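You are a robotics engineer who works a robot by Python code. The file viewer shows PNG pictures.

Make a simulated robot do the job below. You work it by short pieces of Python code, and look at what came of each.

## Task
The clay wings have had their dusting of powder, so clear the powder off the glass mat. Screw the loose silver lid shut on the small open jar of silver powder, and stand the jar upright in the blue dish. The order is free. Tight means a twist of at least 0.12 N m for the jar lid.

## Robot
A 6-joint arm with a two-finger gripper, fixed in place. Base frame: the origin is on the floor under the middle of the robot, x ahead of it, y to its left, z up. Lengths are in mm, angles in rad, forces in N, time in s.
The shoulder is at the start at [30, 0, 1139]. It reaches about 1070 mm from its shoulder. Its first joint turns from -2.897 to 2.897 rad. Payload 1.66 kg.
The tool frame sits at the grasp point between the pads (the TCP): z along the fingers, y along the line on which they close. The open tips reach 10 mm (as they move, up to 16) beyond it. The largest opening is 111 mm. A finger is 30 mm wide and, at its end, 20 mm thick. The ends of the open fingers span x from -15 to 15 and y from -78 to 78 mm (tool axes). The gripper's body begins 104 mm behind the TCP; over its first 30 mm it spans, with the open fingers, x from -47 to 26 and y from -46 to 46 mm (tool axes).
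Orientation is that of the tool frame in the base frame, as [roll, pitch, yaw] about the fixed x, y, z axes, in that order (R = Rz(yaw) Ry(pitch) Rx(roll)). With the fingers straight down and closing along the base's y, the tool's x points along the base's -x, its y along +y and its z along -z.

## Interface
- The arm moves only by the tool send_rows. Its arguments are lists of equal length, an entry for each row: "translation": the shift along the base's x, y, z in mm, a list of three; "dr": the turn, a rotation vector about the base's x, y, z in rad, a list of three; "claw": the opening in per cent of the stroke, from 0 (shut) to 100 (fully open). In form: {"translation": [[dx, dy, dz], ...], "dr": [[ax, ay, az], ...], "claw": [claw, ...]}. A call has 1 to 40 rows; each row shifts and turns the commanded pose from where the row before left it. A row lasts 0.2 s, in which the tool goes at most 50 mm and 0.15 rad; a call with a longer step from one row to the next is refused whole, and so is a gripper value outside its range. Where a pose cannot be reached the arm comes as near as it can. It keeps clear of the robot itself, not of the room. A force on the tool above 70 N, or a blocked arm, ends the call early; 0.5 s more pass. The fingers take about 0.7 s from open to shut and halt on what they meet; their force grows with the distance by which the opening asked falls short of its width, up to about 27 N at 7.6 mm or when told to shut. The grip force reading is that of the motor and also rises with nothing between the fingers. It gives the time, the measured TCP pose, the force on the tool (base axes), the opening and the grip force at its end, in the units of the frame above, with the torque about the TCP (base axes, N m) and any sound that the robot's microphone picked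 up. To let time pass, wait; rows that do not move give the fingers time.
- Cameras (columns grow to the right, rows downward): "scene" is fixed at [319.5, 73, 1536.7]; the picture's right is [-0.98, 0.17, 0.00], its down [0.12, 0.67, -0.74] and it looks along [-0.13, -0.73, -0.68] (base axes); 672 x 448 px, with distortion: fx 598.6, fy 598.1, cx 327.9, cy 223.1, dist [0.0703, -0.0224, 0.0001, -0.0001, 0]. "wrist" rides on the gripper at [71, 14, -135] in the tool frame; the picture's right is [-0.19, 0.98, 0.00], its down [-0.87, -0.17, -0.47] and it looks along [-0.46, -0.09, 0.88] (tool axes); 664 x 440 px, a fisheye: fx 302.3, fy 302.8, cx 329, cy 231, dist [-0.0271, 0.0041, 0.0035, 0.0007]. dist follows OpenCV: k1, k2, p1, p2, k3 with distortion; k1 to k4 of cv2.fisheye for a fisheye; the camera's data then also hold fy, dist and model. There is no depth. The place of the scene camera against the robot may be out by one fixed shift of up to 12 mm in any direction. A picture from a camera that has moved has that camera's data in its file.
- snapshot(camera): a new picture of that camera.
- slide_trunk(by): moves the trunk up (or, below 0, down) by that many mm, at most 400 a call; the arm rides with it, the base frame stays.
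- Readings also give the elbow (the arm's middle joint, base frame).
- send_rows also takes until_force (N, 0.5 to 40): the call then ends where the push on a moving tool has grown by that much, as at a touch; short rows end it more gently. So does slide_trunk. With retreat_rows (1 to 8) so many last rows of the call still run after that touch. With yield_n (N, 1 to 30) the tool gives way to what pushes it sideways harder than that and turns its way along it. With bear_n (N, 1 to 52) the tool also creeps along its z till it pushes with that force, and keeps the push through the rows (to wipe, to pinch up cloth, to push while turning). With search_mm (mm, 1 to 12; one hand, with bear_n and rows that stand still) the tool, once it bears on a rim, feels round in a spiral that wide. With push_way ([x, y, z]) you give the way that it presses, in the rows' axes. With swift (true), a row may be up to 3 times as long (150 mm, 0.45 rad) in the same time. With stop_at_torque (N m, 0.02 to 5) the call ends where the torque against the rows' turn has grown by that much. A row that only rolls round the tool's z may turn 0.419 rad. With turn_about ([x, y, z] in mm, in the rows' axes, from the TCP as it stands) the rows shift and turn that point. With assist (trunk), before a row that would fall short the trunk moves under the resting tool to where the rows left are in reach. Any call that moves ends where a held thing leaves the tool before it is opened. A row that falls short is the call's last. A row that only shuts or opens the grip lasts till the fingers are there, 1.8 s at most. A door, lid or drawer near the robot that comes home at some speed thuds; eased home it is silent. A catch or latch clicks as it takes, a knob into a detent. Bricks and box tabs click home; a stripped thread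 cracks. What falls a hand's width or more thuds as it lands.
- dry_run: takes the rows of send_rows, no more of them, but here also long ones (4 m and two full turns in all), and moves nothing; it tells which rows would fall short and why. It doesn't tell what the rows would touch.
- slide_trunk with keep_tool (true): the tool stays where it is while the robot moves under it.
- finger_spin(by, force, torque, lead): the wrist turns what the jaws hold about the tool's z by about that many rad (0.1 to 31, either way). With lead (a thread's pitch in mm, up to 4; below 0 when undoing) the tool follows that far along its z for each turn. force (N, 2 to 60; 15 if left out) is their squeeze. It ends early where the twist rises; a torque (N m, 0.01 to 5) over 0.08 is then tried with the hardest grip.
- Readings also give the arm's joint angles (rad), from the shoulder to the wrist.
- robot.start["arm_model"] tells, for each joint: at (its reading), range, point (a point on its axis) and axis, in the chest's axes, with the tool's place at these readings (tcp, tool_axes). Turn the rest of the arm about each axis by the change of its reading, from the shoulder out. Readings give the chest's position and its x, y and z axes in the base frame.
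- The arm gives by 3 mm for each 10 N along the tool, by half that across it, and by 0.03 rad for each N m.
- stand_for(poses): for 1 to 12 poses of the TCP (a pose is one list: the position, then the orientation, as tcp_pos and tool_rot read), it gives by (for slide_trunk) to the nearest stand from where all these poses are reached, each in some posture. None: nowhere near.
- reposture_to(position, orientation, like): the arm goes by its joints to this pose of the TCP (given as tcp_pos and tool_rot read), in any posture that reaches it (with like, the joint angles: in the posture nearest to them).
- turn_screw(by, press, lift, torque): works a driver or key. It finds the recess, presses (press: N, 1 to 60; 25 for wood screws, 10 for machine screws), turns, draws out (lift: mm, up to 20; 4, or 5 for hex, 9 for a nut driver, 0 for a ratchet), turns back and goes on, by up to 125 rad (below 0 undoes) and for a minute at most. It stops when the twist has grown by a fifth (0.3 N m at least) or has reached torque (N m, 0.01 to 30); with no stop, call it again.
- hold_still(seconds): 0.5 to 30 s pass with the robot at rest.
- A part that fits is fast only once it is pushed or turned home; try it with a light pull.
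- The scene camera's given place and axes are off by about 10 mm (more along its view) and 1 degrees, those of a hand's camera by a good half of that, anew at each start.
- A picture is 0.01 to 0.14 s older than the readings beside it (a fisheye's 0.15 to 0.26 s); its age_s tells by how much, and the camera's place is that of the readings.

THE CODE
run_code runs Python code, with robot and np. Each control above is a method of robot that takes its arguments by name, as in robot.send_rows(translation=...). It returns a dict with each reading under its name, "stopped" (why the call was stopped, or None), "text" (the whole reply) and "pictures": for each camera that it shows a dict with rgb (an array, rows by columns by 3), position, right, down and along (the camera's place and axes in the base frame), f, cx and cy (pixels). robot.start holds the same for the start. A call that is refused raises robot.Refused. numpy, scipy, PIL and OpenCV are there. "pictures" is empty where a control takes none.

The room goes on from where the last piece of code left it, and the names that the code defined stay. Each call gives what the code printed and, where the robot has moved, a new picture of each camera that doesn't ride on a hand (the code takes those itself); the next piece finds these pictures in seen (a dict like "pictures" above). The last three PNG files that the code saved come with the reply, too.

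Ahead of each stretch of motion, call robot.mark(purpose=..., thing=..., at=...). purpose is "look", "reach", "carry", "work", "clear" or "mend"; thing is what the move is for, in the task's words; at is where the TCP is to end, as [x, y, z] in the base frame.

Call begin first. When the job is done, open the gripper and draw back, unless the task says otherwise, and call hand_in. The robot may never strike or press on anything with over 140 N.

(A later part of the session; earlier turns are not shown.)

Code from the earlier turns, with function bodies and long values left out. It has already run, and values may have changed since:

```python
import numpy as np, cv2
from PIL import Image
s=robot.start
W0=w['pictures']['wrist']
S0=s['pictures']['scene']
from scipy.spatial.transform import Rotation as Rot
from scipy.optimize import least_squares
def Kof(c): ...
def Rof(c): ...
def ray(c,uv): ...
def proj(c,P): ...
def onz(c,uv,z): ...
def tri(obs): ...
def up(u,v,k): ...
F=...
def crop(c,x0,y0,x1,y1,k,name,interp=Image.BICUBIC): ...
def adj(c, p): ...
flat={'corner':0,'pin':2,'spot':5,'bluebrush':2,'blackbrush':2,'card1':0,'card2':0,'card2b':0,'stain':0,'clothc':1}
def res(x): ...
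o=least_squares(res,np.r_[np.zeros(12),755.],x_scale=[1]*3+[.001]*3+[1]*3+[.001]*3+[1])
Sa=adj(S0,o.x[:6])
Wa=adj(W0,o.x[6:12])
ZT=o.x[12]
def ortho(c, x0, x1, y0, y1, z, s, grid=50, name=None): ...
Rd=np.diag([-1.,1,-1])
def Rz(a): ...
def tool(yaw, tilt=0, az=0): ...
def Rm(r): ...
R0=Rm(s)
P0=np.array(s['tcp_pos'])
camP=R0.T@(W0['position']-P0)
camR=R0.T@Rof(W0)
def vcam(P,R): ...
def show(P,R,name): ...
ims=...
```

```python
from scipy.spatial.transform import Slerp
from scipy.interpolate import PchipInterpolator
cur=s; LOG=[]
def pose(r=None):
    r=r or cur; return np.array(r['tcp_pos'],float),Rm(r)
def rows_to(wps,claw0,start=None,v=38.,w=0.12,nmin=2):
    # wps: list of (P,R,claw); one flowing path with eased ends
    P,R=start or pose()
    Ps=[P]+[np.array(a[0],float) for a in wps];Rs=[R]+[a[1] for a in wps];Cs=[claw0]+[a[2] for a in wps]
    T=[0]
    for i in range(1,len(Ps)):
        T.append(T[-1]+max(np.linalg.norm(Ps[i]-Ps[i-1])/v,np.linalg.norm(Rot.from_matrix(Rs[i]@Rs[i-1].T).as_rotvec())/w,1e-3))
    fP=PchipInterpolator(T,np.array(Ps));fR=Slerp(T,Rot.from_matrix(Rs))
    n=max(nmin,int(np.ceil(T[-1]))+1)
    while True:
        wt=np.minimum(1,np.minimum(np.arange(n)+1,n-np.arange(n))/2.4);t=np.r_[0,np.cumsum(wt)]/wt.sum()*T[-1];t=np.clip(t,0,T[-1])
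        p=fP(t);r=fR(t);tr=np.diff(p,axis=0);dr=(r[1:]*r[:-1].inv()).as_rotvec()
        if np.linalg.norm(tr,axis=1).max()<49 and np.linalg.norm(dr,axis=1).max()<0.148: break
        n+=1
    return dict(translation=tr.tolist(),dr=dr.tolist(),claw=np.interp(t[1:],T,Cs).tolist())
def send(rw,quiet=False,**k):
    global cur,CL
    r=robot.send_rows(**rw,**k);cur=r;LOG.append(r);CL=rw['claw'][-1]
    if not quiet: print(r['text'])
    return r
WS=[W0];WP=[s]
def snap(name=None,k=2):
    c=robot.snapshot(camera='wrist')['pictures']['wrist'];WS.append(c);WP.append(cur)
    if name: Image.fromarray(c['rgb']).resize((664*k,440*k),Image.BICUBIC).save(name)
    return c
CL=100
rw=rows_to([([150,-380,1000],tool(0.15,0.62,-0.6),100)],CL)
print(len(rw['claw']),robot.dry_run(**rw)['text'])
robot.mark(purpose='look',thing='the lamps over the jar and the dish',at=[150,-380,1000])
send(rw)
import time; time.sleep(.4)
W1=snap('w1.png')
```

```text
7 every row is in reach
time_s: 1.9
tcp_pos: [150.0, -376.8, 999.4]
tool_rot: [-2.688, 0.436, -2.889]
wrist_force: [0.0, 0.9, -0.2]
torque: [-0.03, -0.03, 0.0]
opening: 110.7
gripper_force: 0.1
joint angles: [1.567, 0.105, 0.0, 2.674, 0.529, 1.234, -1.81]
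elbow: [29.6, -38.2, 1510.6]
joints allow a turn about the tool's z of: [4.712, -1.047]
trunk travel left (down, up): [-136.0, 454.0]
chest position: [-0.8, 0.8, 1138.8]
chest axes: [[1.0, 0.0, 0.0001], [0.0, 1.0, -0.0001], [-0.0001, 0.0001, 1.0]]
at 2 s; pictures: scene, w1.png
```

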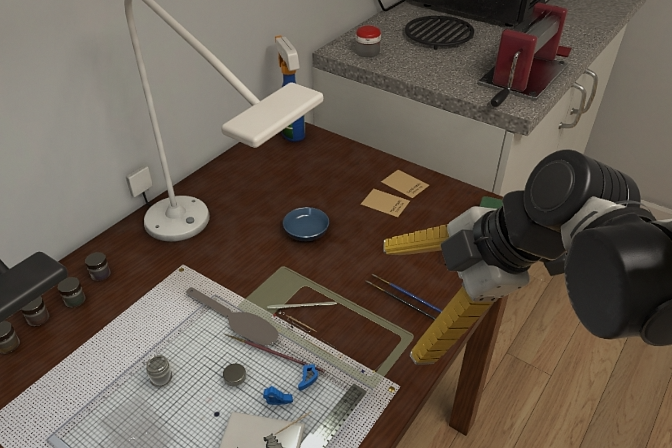

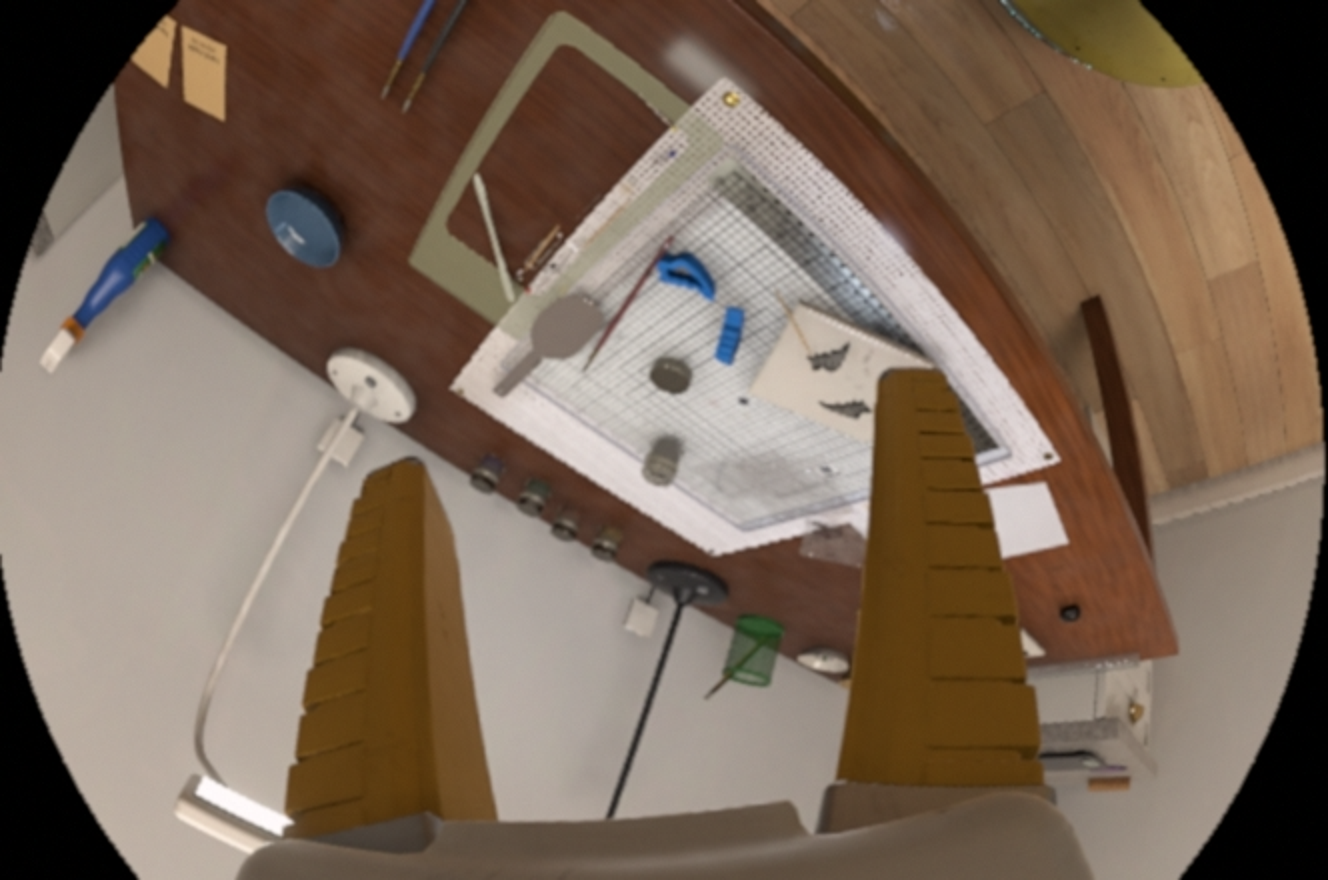

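```python
S1=seen['scene']
Wb=adj(W1,o.x[6:12])
ortho(Wb,100,1000,-900,0,ZT+3,1.4,name='a.png')
print('black base',onz(Wb,up(686,590,2),ZT+20), 'white base',onz(Wb,up(367,388,2),ZT+20))
print('white head', tri([(Sa,up(968,290,3)),(Wb,up(177,815,2))]), tri([(Sa,up(875,255,3)),(Wb,up(190,780,2))]))
for z in (1125,1150,1175,1200,1225,1250):
    Q=onz(Sa,[[38.5,250.5],[66,267],[0,309],[7,271]],z)
    print(z,Q[:,:2].round().tolist(),(proj(Wb,Q-[0,0,15])*2).round().tolist())
crop(W1,300,160,460,290,8,'b.png')
crop(S1,370,140,672,380,4,'c.png')
```

```text
black base [ 849.925 -488.84   789.188] white base [ 470.385 -844.612  789.188]
white head (array([ 221.972, -552.606, 1182.473]), [1.5, 1.5]) (array([ 255.524, -589.841, 1179.295]), [0.2, 0.2])
1125 [[529.0, -397.0], [499.0, -369.0], [547.0, -325.0], [552.0, -373.0]] [[648.0, 827.0], [678.0, 839.0], [735.0, 849.0], [679.0, 834.0]]
1150 [[516.0, -368.0], [488.0, -342.0], [533.0, -301.0], [538.0, -346.0]] [[671.0, 866.0], [702.0, 879.0], [755.0, 885.0], [701.0, 871.0]]
1175 [[503.0, -340.0], [478.0, -315.0], [519.0, -276.0], [524.0, -319.0]] [[696.0, 906.0], [727.0, 920.0], [775.0, 921.0], [723.0, 909.0]]
1200 [[491.0, -311.0], [467.0, -288.0], [506.0, -252.0], [510.0, -291.0]] [[722.0, 947.0], [753.0, 961.0], [797.0, 959.0], [747.0, 947.0]]
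1225 [[478.0, -283.0], [456.0, -262.0], [492.0, -228.0], [496.0, -264.0]] [[749.0, 988.0], [780.0, 1003.0], [820.0, 996.0], [772.0, 987.0]]
1250 [[465.0, -254.0], [445.0, -235.0], [478.0, -204.0], [481.0, -237.0]] [[778.0, 1029.0], [807.0, 1043.0], [843.0, 1034.0], [799.0, 1026.0]]
at 2 s; pictures: a.png, b.png, c.png
```

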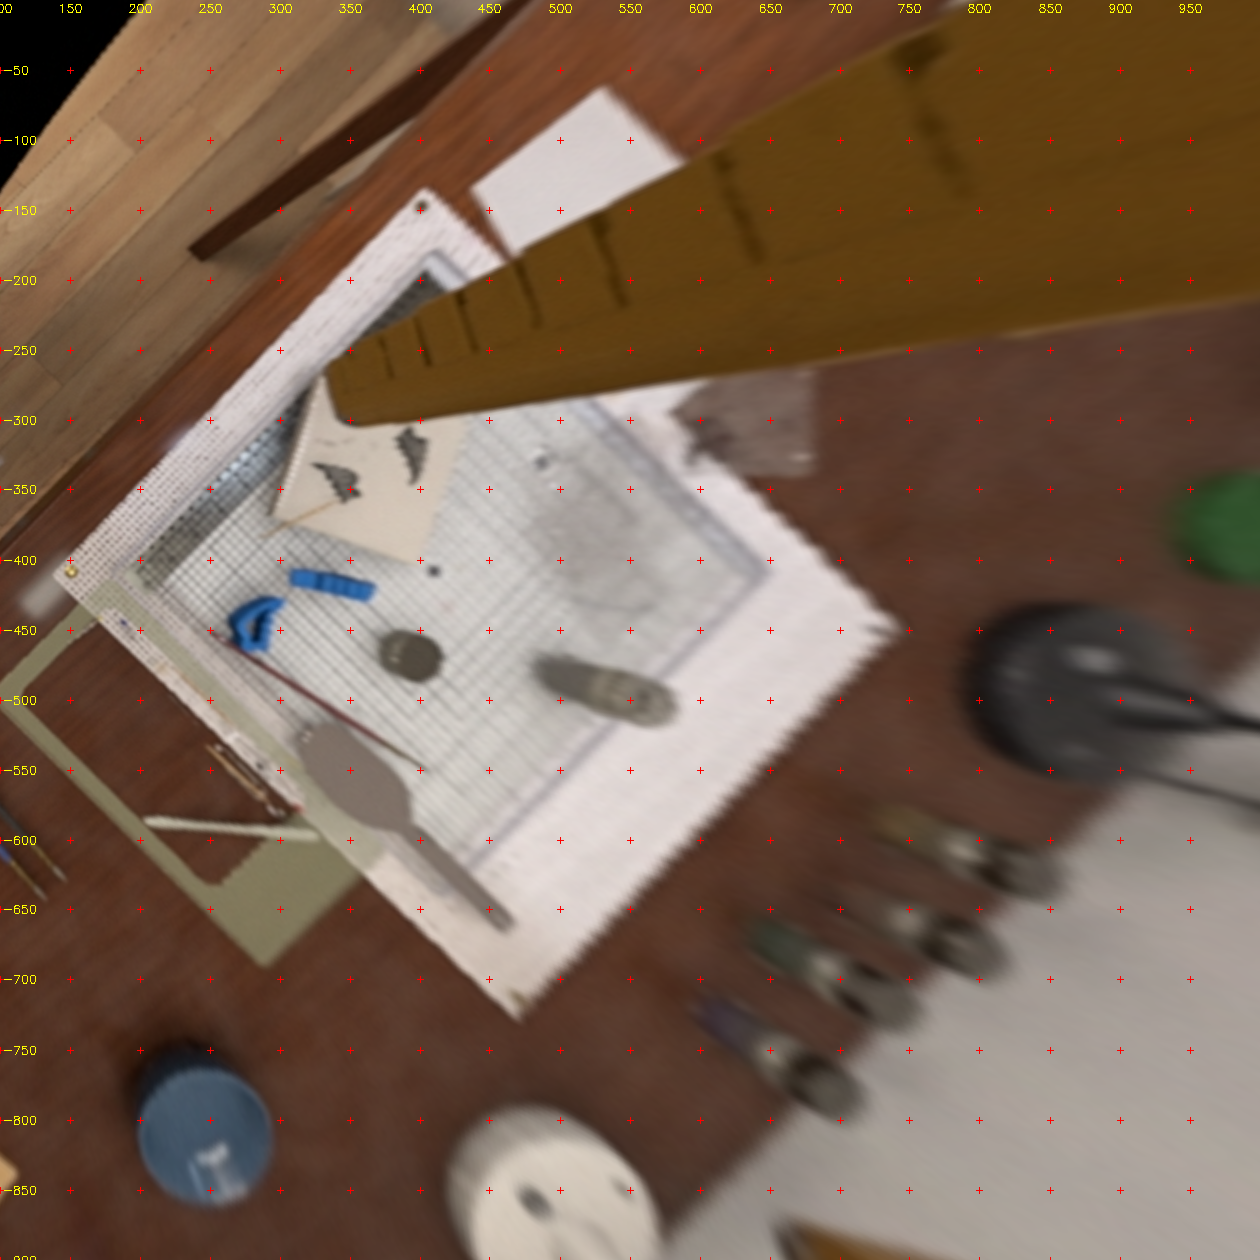

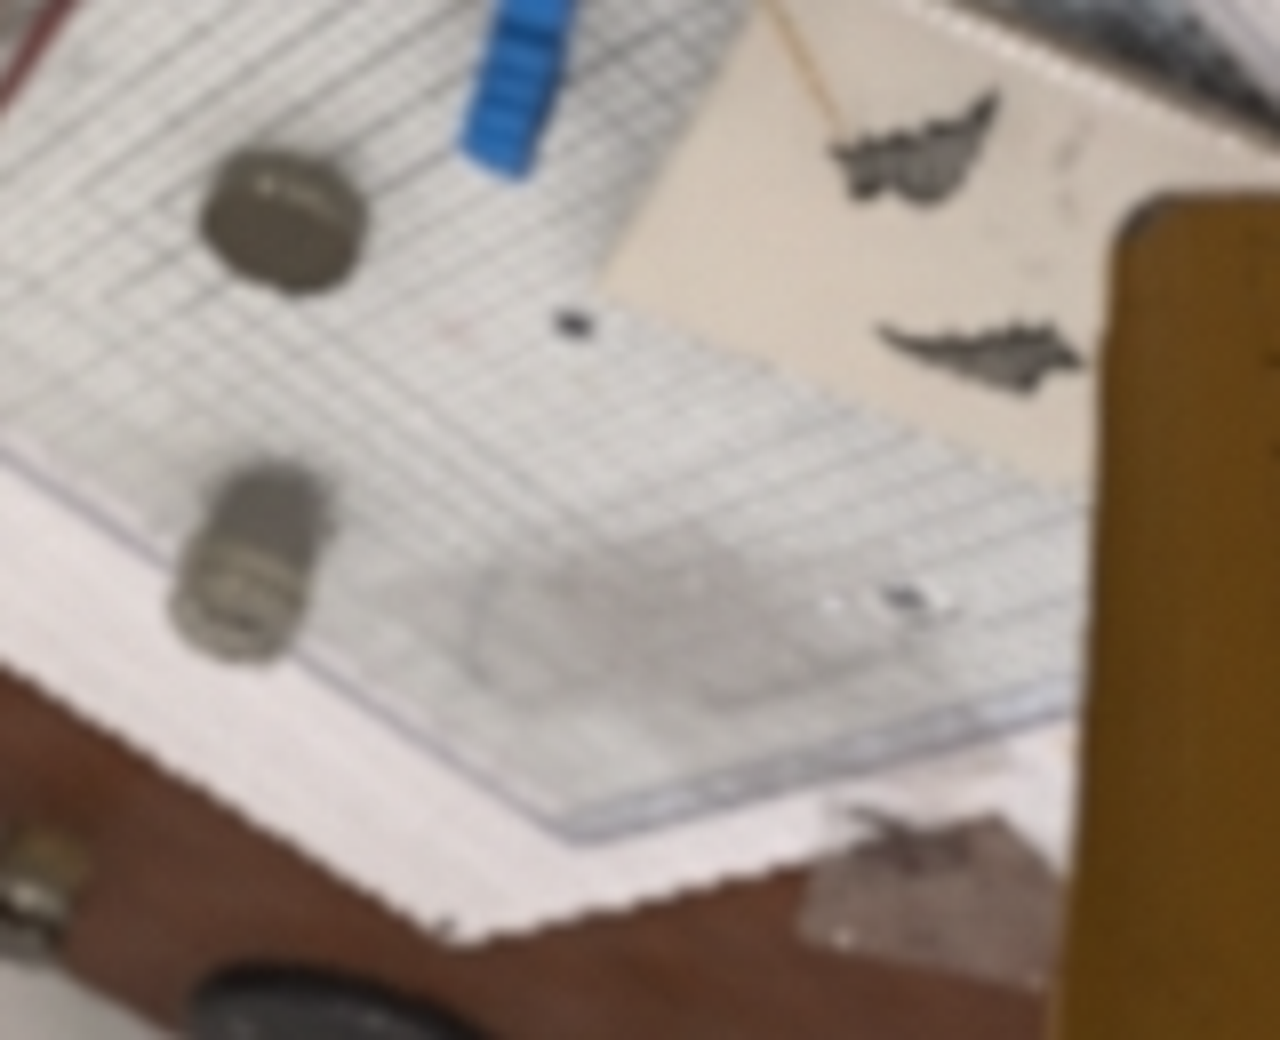

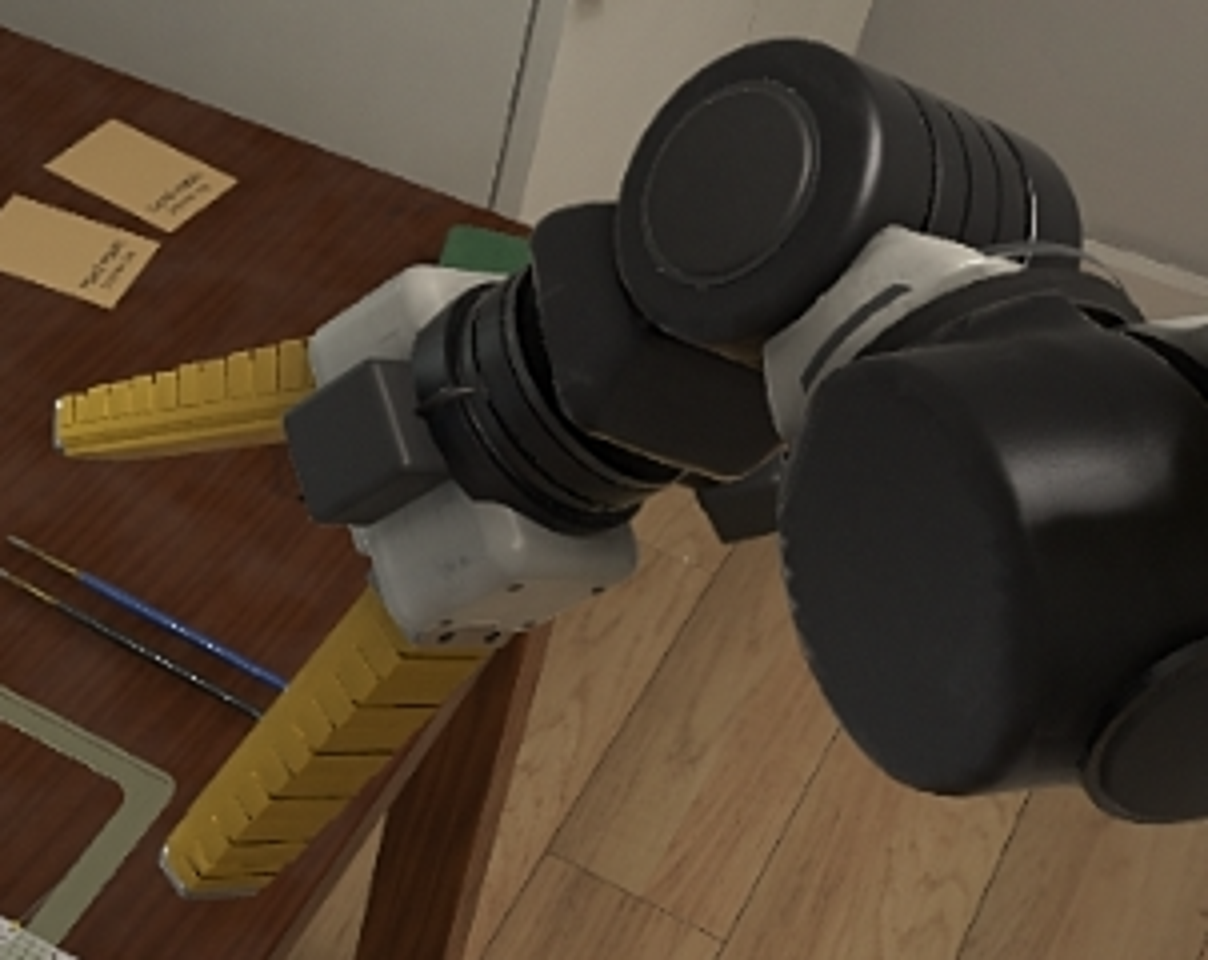

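```python
L1=np.linalg.norm([25.3-30,-24,373.6]);L2=np.linalg.norm([-17.8-25.3,-245.7+24,112.1-373.6])
def fk(q,zc=1138.8):
    e=np.array([np.cos(q[0]),-np.sin(q[0]),0]);z=np.array([0,0,1.]);sh=np.array([30,0,zc])
    el=sh+L1*(np.sin(q[1])*e+np.cos(q[1])*z);fj=el+L2*(np.sin(q[3])*e+np.cos(q[3])*z);wr=fj+100*e
    R=Rz(-q[0])@Rot.from_rotvec([q[4],0,0]).as_matrix()@Rot.from_rotvec([0,q[5]-np.pi/2,0]).as_matrix()@Rz(-q[6])@Rd
    return wr+250*R[:,2],R
for c,r in zip(WS,WP):
    P,R=pose(r);Pf,Rf=fk(r['joint angles'])
    print(R.T@(c['position']-P),Rot.from_matrix(R.T@Rof(c)).as_rotvec(),Pf-P,Rot.from_matrix(Rf@R.T).as_rotvec(),Rf.T@(c['position']-Pf))
def ik(P,R,zc=1138.8):
    wr=np.array(P)-250*R[:,2];sh=np.array([30,0,zc]);d=wr-sh;r=np.hypot(*d[:2]);e=np.r_[d[:2]/r,0];fj=wr-100*e
    D=np.hypot(r-100,d[2]);a=np.arctan2(d[2],r-100)+np.arccos(np.clip((L1**2+D*D-L2**2)/(2*L1*D),-1,1))
    return sh,sh+L1*(np.cos(a)*e+np.sin(a)*np.array([0,0,1])),fj,wr,e,D
def boxpts(c0,a,b,z0,z1):
    return np.array([np.r_[np.array(c0)+i*np.array(a)+j*np.array(b),z] for i in np.linspace(0,1,13) for j in np.linspace(0,1,6) for z in np.linspace(z0,z1,3)])
LW=boxpts([218,-553],[92,88],[36,-38],1160,1185)
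LB=np.vstack([boxpts(onz(Sa,[67,267],z)[:2],[95,95],[34,-34],z-16,z) for z in (1130,1150,1175,1200)])
def segd(Q,a,b):
    t=np.clip((Q-a)@(b-a)/((b-a)@(b-a)),0,1);return np.linalg.norm(Q-a-t[:,None]*(b-a),axis=1).min()
def clear(P,R,zc=1138.8):
    sh,el,fj,wr,e,D=ik(P,R,zc);n=np.array([-e[1],e[0],0]);out=[]
    for Q in (LW,LB):
        out.append(round(min(min(segd(Q,el+k*n,fj+k*n)-48,segd(Q,fj+k*n,wr+k*n)-40,segd(Q,wr,np.array(P))-45) for k in (-25,0,25))))
    return out
def check(rw,start=None,zc=None):
    P,R=start or pose();zc=zc or cur['chest position'][2];o_=[]
    for t,d in zip(rw['translation'],rw['dr']):
        P=P+t;R=Rot.from_rotvec(d).as_matrix()@R;o_.append(clear(P,R,zc))
    return o_
def drawarm(c,r):
    im=cv2.resize(c['rgb'],None,fx=2,fy=2);P,R=pose(r);sh,el,fj,wr,e,D=ik(P,R,r['chest position'][2]);n=np.array([-e[1],e[0],0])
    for C,rad in ((fj,45),(wr,35),(el,50)):
        for k in (-50,0,50):
            a=np.linspace(0,2*np.pi,40)[:,None];Q=C+k*n+rad*(np.cos(a)*e+np.sin(a)*np.array([0,0,1]))
            cv2.polylines(im,[np.clip(proj(Sa,Q)*2,-5000,5000).astype(np.int32)],True,(0,255,0))
    return im
Image.fromarray(drawarm(S1,cur)).save('c.png')
A=([325,-425,905],tool(0.9,0.3,-0.6),75);B=([378,-467,835],tool(1.9),52)
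print(check(rows_to([A,B],100)))
Image.fromarray(np.hstack([show(*A[:2],0),show(*B[:2],0)])).save('a.png')
```

```text
[  72.174   15.237 -135.363] [-0.353 -0.432  1.722] [-0.391  1.174  0.057] [-0.     0.001  0.001] [  71.904   14.053 -135.243]
[  72.389   13.983 -134.422] [-0.357 -0.432  1.723] [ 0.512 -0.345 -0.404] [ 0.001 -0.     0.001] [  72.506   14.273 -135.142]
[[183, 309], [167, 288], [146, 266], [123, 244], [100, 218], [78, 192], [58, 170], [43, 156], [28, 148], [17, 138], [12, 129], [12, 119], [18, 111], [25, 104], [31, 100], [36, 96], [39, 95]]
at 2 s; pictures: c.png, a.png
```

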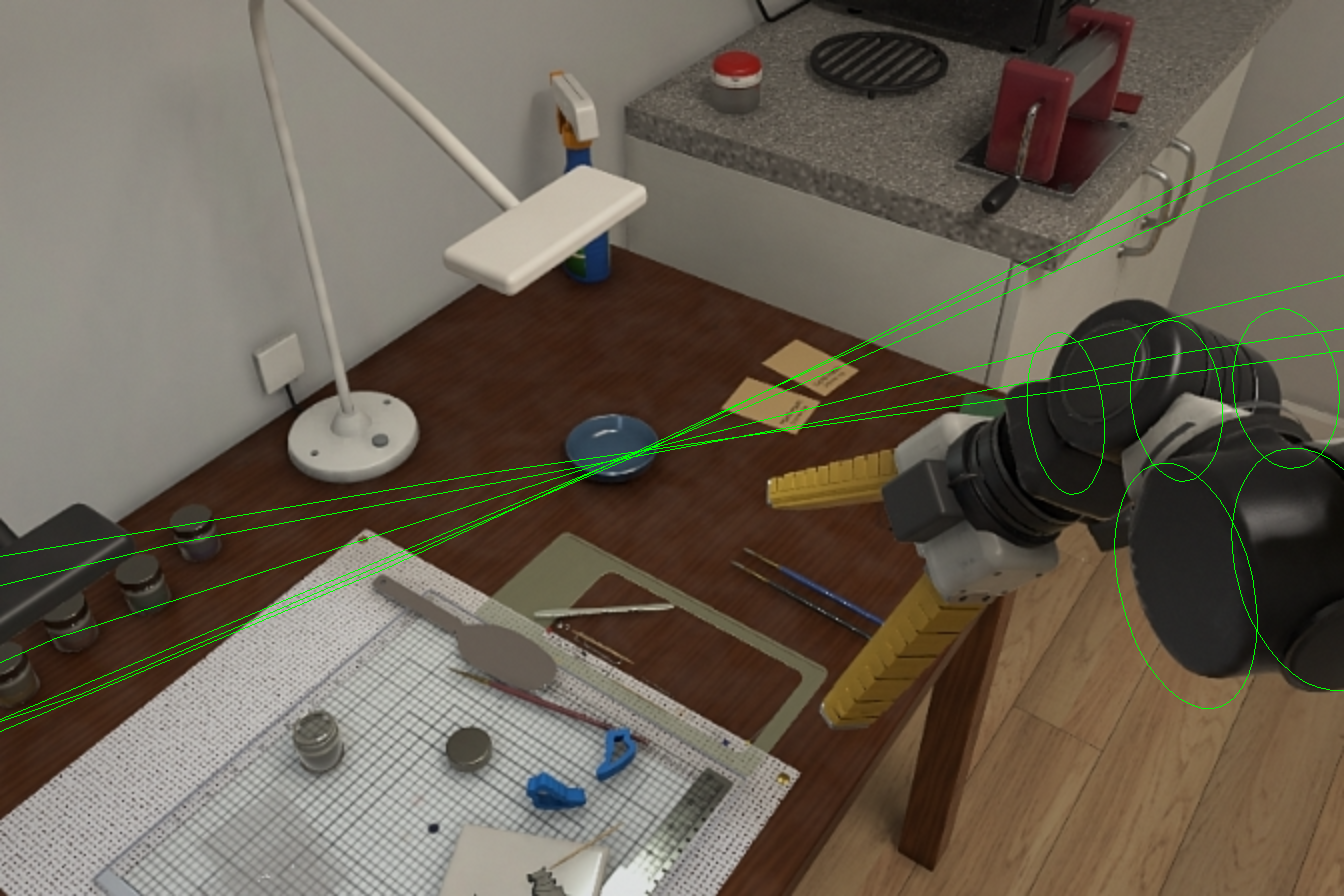

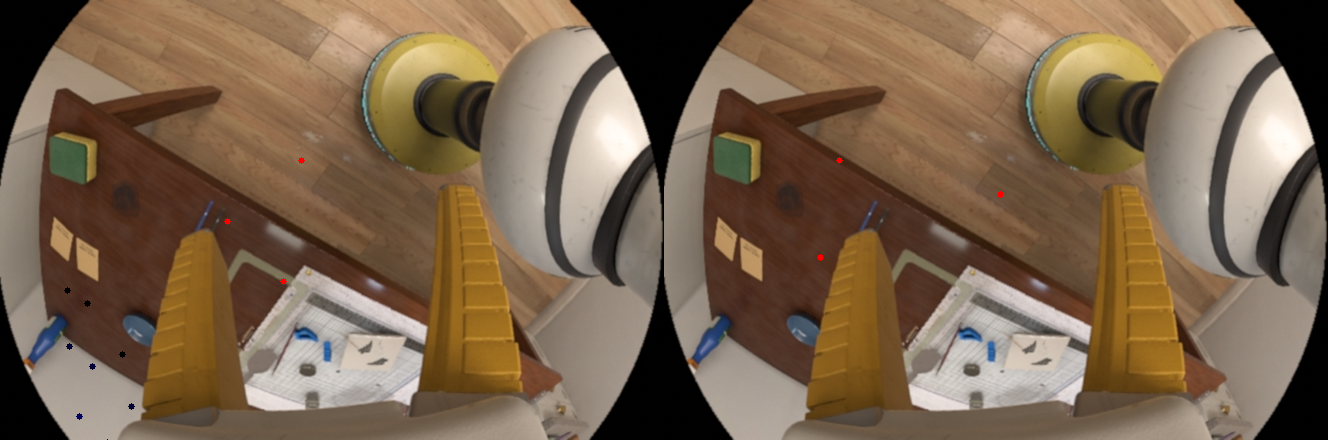

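```python
A=([340,-425,868],tool(0.8,0.28,-0.6),100);B=([378,-467,825],tool(1.9),52)
print(check(rows_to([A],100)),check(rows_to([B],100,start=(np.array(A[0],float),A[1]))))
robot.mark(purpose='reach',thing='the silver lid',at=[378,-467,785])
rw=rows_to([A],CL);print(robot.dry_run(**rw)['text'])
send(rw);time.sleep(.4)
W2=snap('w2.png')
```

```text
[[185, 311], [173, 296], [155, 278], [133, 256], [108, 222], [81, 190], [60, 162], [53, 148]] [[188, 319], [185, 317], [179, 315], [172, 314], [164, 312], [153, 310], [141, 309], [128, 308], [112, 306], [95, 303], [86, 302]]
every row is in reach
time_s: 4.0
tcp_pos: [339.2, -426.6, 869.1]
tool_rot: [-2.87, 0.049, -2.335]
wrist_force: [-0.4, 0.2, 0.5]
torque: [0.0, -0.01, 0.03]
opening: 110.7
gripper_force: 0.0
joint angles: [0.995, 0.679, 0.0, 2.763, 0.113, 1.318, -1.808]
elbow: [157.9, -195.0, 1430.2]
joints allow a turn about the tool's z of: [4.712, -1.047]
trunk travel left (down, up): [-136.0, 454.0]
chest position: [-0.8, 0.8, 1138.8]
chest axes: [[1.0, 0.0, 0.0001], [0.0, 1.0, -0.0001], [-0.0001, 0.0001, 1.0]]
at 4 s; pictures: scene, w2.png
```

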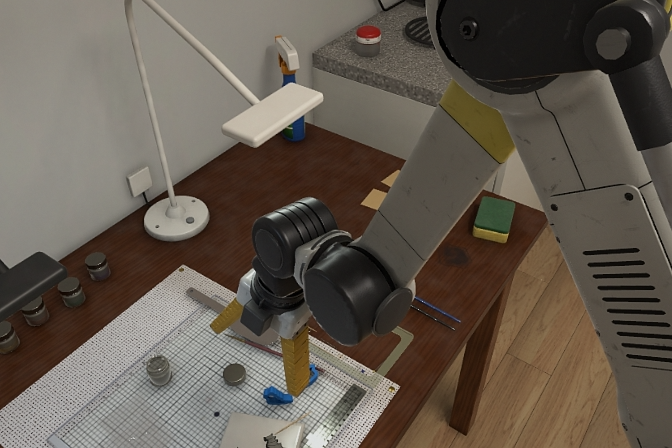

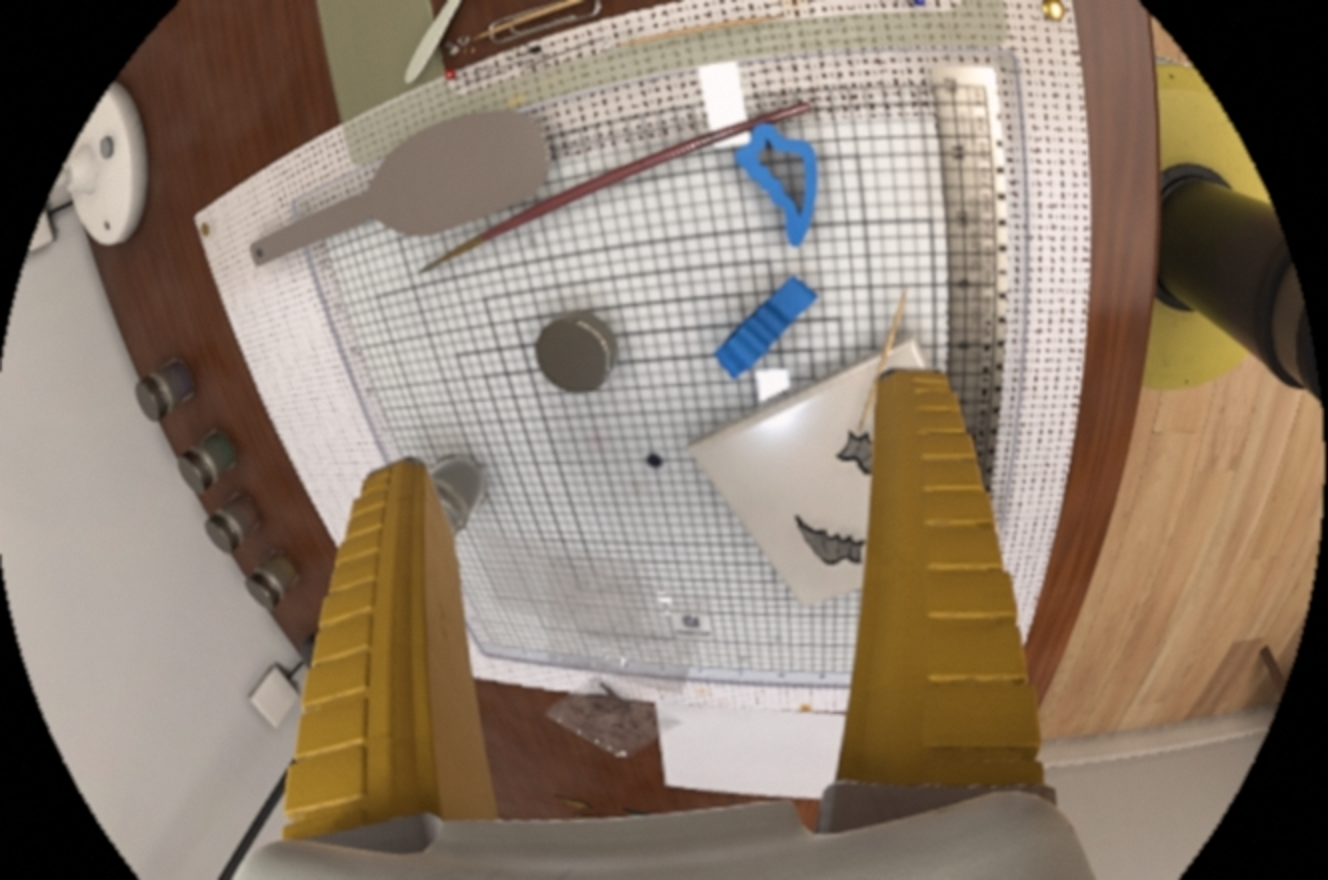

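```python
S2=seen['scene']
# average several scene pictures for less grain
def avg(cam,n=6):
    cs=[robot.snapshot(camera=cam)['pictures'][cam] for _ in range(n)];c=dict(cs[0]);c['rgb']=np.mean([a['rgb'] for a in cs],0).round().astype(np.uint8);return c
S2=avg('scene');WS[2]=W2=avg('wrist');
crop(W2,170,100,390,260,6,'a.png')
crop(S2,170,320,320,430,9,'b.png')
Image.fromarray(np.hstack([ortho(adj(S0,o.x[:6]),130,480,-730,-380,ZT+4,1.9),ortho(adj(W2,o.x[6:12]),130,480,-730,-380,ZT+4,1.9)])).save('c.png')
```

```text
at 4 s; pictures: a.png, b.png, c.png
```

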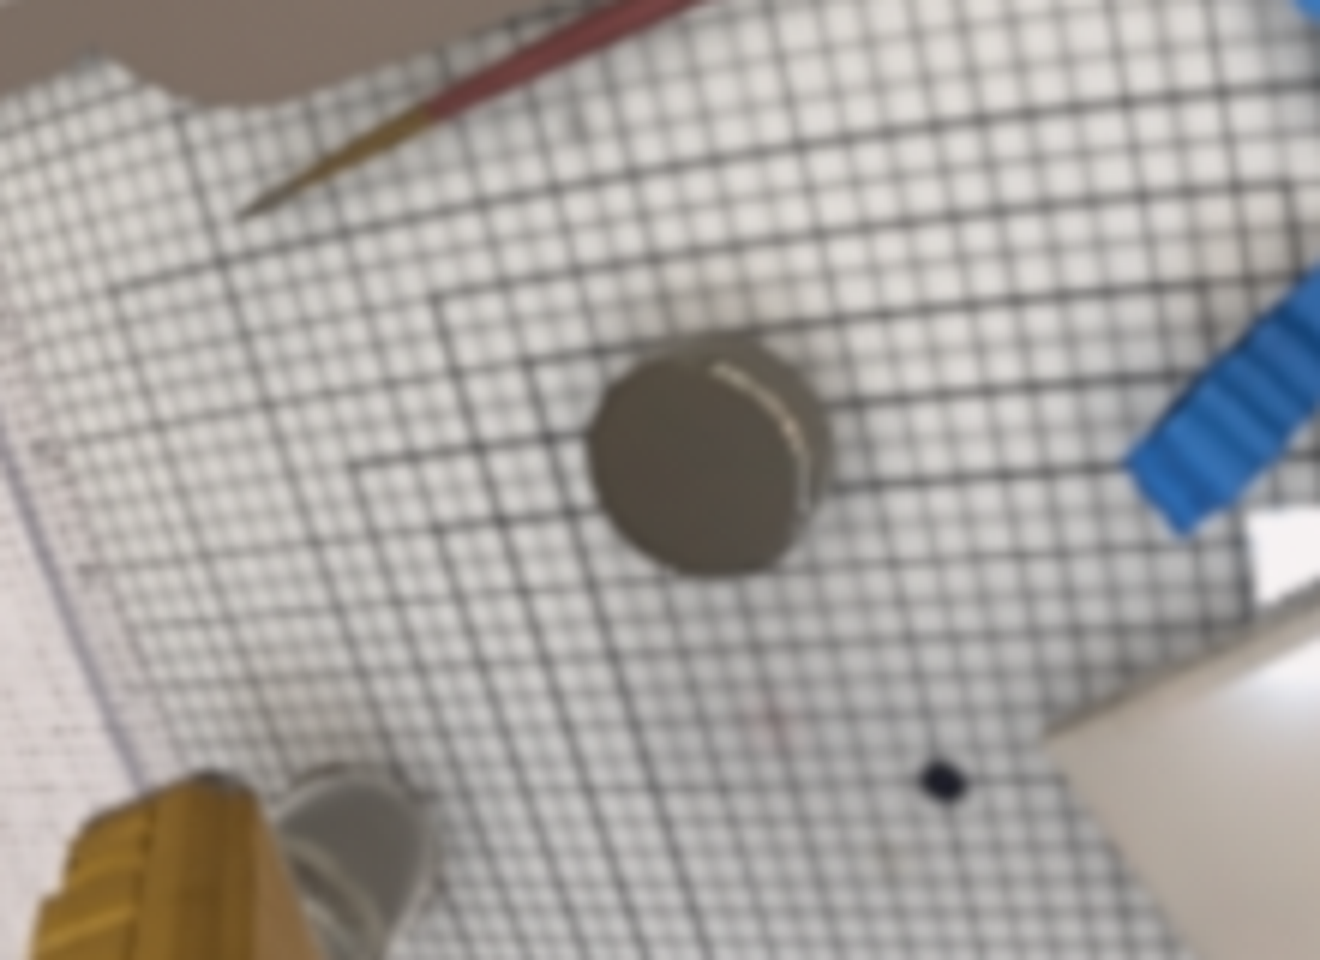

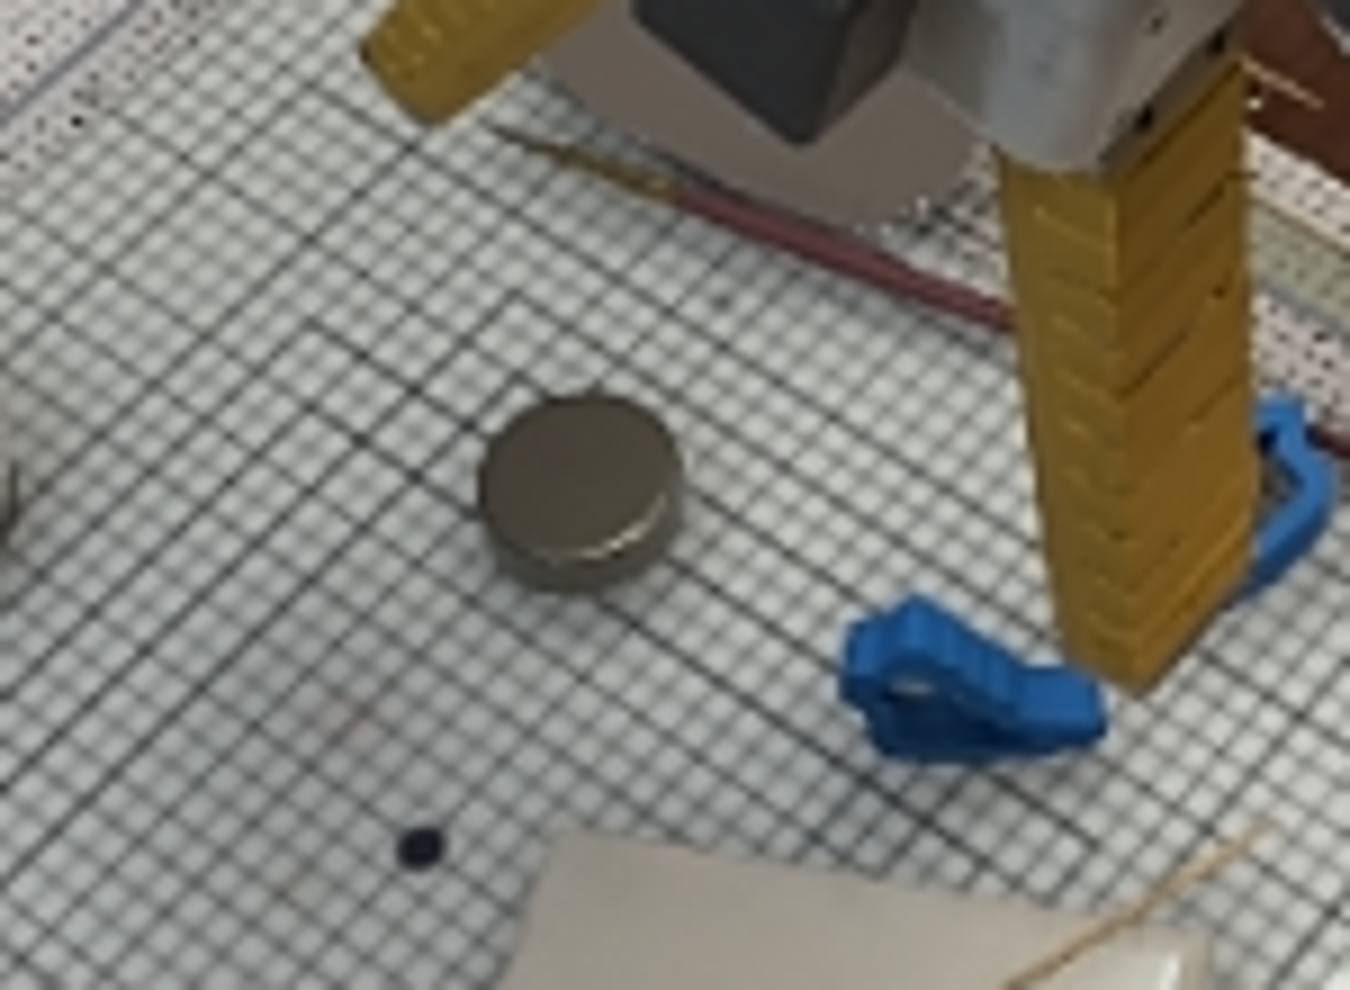

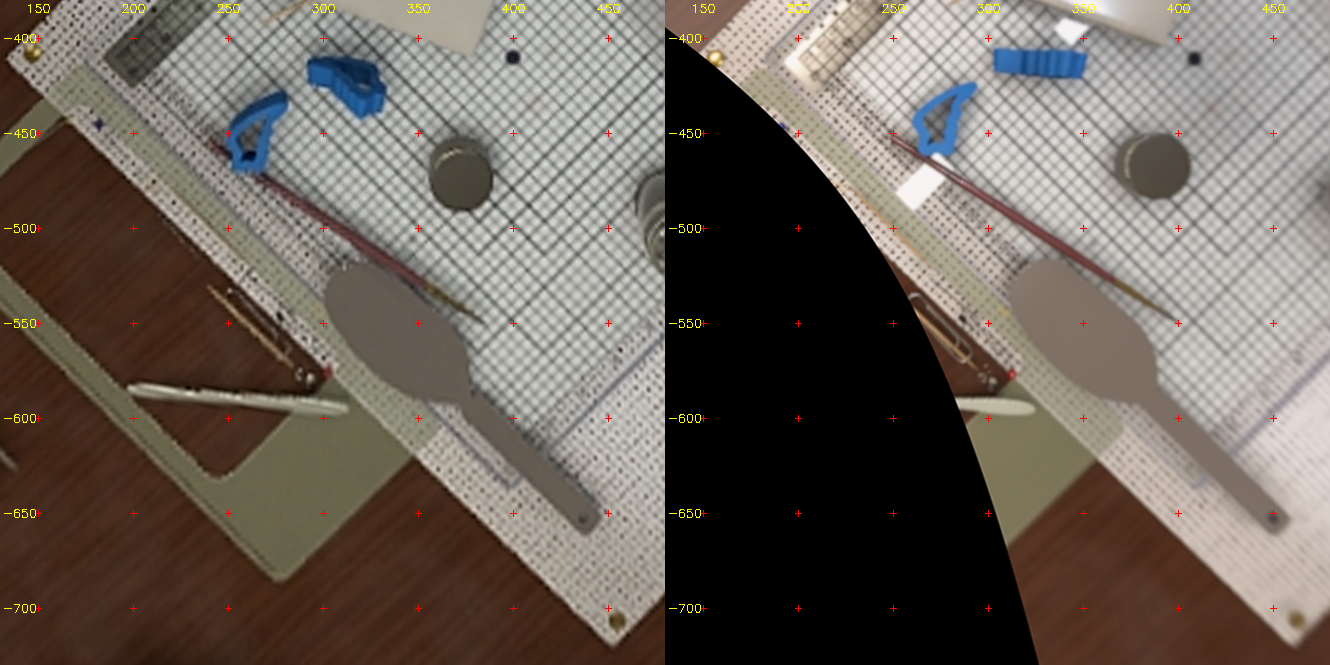

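```python
def bestpose(r):
    P,R=pose(r);Pf,Rf=fk(r['joint angles'],r['chest position'][2])
    return (0.4*P+0.6*Pf),Rot.from_matrix([R,Rf]).mean([.3,.7]).as_matrix()
mp=[];mr=[]
for c,r in zip(WS,WP):
    P,R=bestpose(r);mp.append(R.T@(c['position']-P));mr.append(R.T@Rof(c));print(mp[-1],fk(r['joint angles'])[0]-pose(r)[0])
camP=np.mean(mp,0);camR=Rot.from_matrix(mr).mean().as_matrix()
def wbase(i):
    d=vcam(*bestpose(WP[i]));d['rgb']=WS[i]['rgb'];return d
OBS={}
def ob(k,v,uv): OBS.setdefault(k,{})[v]=np.array(uv,float)
for k in ('pin','spot','bluebrush','blackbrush','card1','card2','card2b'):
    ob(k,'S',up(*F[k][0],3));ob(k,0,up(*F[k][1],2))
ob('pin',1,up(731,99,2));ob('pin',2,up(1053,9,2));ob('spot',1,up(743,401,2));ob('spot',2,np.add(up(942,781,6),[170,100]));ob('spot','S',np.add(up(421,847,9),[170,320]))
ob('card2',1,up(227,46,2));ob('card2b',1,up(225,122,2))
ob('pin2','S',up(544,809,3));ob('pin2',1,up(460,391,2));ob('pin2',2,up(206,230,2))
ob('hole','S',up(575,872,3));ob('hole',2,up(260,253,2))
ob('red','S',up(825,945,3));ob('red',2,up(450,75,2))
for k,a,b in (('g1',(517,292),(436,300)),('g2',(312,322),(353,467)),('g3',(310,88),(113,292)),('g4',(1098,850),(1287,186)),('g5',(413,152),(226,263))):
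    ob(k,'S',np.add(up(*a,9),[170,320]));ob(k,2,np.add(up(*b,6),[170,100]))
ob('frame','S',up(850,800,3));ob('frame',1,up(411,261,2))
PT={};CAM={};X=None;ZG=None
def ba(zprior=None,verbose=True):
    global X,ZG,MOUNT
    keys=[k for k in OBS if len(OBS[k])>1];n=len(WS);base=[wbase(i) for i in range(n)]
    def cams(x):
        C={'S':adj(S0,x[:6])}
        for i in range(n): C[i]=adj(adj(base[i],x[6:12]),x[13+6*i:19+6*i])
        return C
    x0=np.r_[o.x[:12] if X is None else X[:12],ZG or 772,np.zeros(6*n)];C=cams(x0)
    p0=np.array([PT[k] if k in PT else tri([(C[v],uv) for v,uv in OBS[k].items()])[0] for k in keys]);m=len(x0)
    idx={v:[j for j,k in enumerate(keys) if v in OBS[k]] for v in C};uvs={v:np.array([OBS[keys[j]][v] for j in idx[v]]) for v in C}
    g=[j for j,k in enumerate(keys) if k[0]=='g']
    def f(x):
        C=cams(x);P=x[m:].reshape(-1,3)
        r=[((proj(C[v],P[idx[v]])-uvs[v])/0.4).ravel() for v in C if idx[v]]
        r=np.concatenate(r);r=r/np.sqrt(np.sqrt(1+(r/2)**2))
        pv=x[13:m].reshape(-1,6)
        return np.r_[r,(P[g,2]-x[12])/0.1,x[:3]/10,x[3:6]/.015,x[6:9]/5,x[9:12]/.009,pv[:,:3].ravel()/.4,pv[:,3:].ravel()/.001,[(x[12]-zprior[0])/zprior[1]] if zprior else []]
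    sol=least_squares(f,np.r_[x0,p0.ravel()],x_scale='jac');X=sol.x;ZG=X[12];MOUNT=X[6:12]
    CAM.update(cams(X));PT.update(dict(zip(keys,X[m:].reshape(-1,3))))
    sd=np.sqrt(np.diag(np.linalg.inv(sol.jac.T@sol.jac)))
    print('S',X[:6],'mount',X[6:12],'+-',sd[6:9],'zg',ZG,'+-',sd[12],'cost',sol.cost,len(sol.fun))
    print(X[13:m].reshape(-1,6))
    for v in CAM:
        if idx[v]: e=np.linalg.norm(proj(CAM[v],X[m:].reshape(-1,3)[idx[v]])-uvs[v],axis=1);print(v,len(e),'rms',np.sqrt((e**2).mean()).round(2),'max',e.max().round(2))
    if verbose: print({k:PT[k].round(1).tolist() for k in keys if k[:2]!='g_'})
ba()
Image.fromarray(np.vstack([np.hstack([ortho(CAM[v],230,560,-620,-330,ZG,2) for v in vs]) for vs in (('S',0),(1,2))])).save('c.png')
```

```text
[  72.024   14.526 -135.285] [-0.391  1.174  0.057]
[  72.451   14.168 -134.857] [ 0.512 -0.345 -0.404]
[  71.801   12.904 -136.158] [-0.242  0.804 -0.514]
S [  5.56    2.41  -26.903   0.029  -0.019  -0.006] mount [ 3.337 -0.448 -5.279  0.007 -0.003  0.   ] +- [2.655 2.561 1.523] zg 765.5123955584866 +- 2.8510048260145937 cost 76.85271238425264 113
[[ 0.08   0.19  -0.05  -0.001  0.    -0.   ]
 [-0.148 -0.255  0.017  0.001 -0.     0.   ]
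 [ 0.089  0.062 -0.001 -0.     0.    -0.   ]]
S 16 rms 5.23 max 20.87
0 7 rms 0.3 max 0.58
1 6 rms 0.45 max 0.76
2 10 rms 0.16 max 0.32
{'pin': [147.1, -409.9, 765.3], 'spot': [409.8, -410.9, 765.4], 'bluebrush': [4.7, -517.6, 768.3], 'blackbrush': [18.5, -503.4, 767.4], 'card1': [-52.5, -896.3, 765.2], 'card2': [40.2, -802.9, 763.8], 'card2b': [106.6, -857.7, 764.5], 'pin2': [470.7, -723.8, 764.7], 'hole': [450.1, -659.9, 771.3], 'red': [309.9, -584.3, 766.0], 'g1': [392.3, -518.7, 765.5], 'g2': [428.2, -518.8, 765.5], 'g3': [428.8, -573.3, 765.5], 'g4': [301.3, -427.8, 765.5], 'g5': [410.0, -554.7, 765.5], 'frame': [284.5, -697.2, 766.6]}
at 4 s; pictures: c.png
```

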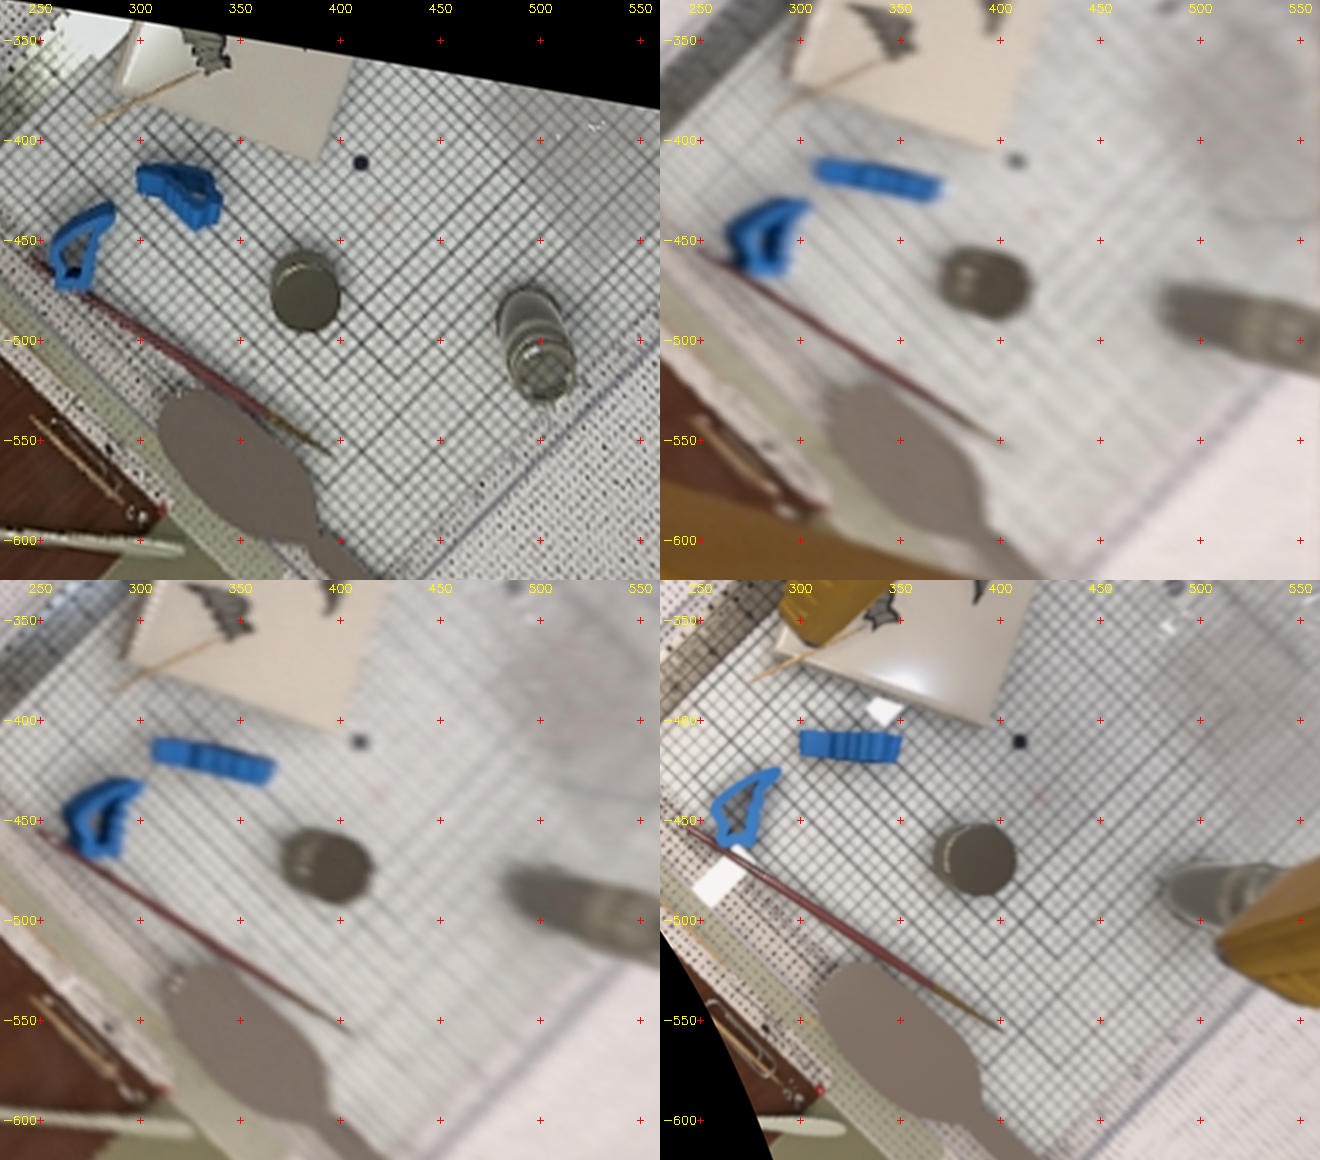

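```python
del OBS['g4'];del PT['g4'];ba(verbose=False)
B=([382,-470,812],tool(1.9),52)
rw=rows_to([B],CL);print(check(rw),robot.dry_run(**rw)['text'])
send(rw);time.sleep(.4)
def snapavg(name=None,k=2):
    c=avg('wrist');WS.append(c);WP.append(cur)
    if name: Image.fromarray(c['rgb']).resize((664*k,440*k),Image.BICUBIC).save(name)
    i=len(WS)-1;CAM[i]=adj(wbase(i),MOUNT);return c
W3=snapavg('w3.png')
```

```text
S [  7.906   4.007 -25.563   0.031  -0.021  -0.005] mount [ 2.935 -0.731 -5.32   0.006 -0.003 -0.001] +- [2.645 2.562 1.519] zg 767.2296261509165 +- 2.853218639119684 cost 18.296519330029724 108
[[ 0.079  0.177 -0.038 -0.001  0.    -0.   ]
 [-0.129 -0.229  0.009  0.001 -0.     0.   ]
 [ 0.069  0.047 -0.005 -0.     0.    -0.   ]]
S 15 rms 0.28 max 0.54
0 7 rms 0.32 max 0.59
1 6 rms 0.46 max 0.82
2 9 rms 0.12 max 0.21
[[47, 147], [40, 143], [35, 138], [32, 132], [32, 126], [35, 120], [40, 114], [46, 110], [52, 105], [55, 102], [53, 100]] every row is in reach
time_s: 6.7
tcp_pos: [382.7, -470.9, 813.1]
tool_rot: [-3.141, 0.005, -1.243]
wrist_force: [-0.5, 0.6, -0.7]
torque: [0.03, -0.03, -0.02]
opening: 57.8
gripper_force: 1.4
joint angles: [0.929, 0.953, 0.0, 2.581, 0.003, 1.576, -2.827]
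elbow: [214.4, -244.5, 1355.0]
joints allow a turn about the tool's z of: [5.76, -0.175]
trunk travel left (down, up): [-136.0, 454.0]
chest position: [-0.8, 0.7, 1138.8]
chest axes: [[1.0, 0.0, 0.0001], [0.0, 1.0, 0.0], [-0.0001, 0.0, 1.0]]
at 7 s; pictures: scene, w3.png
```

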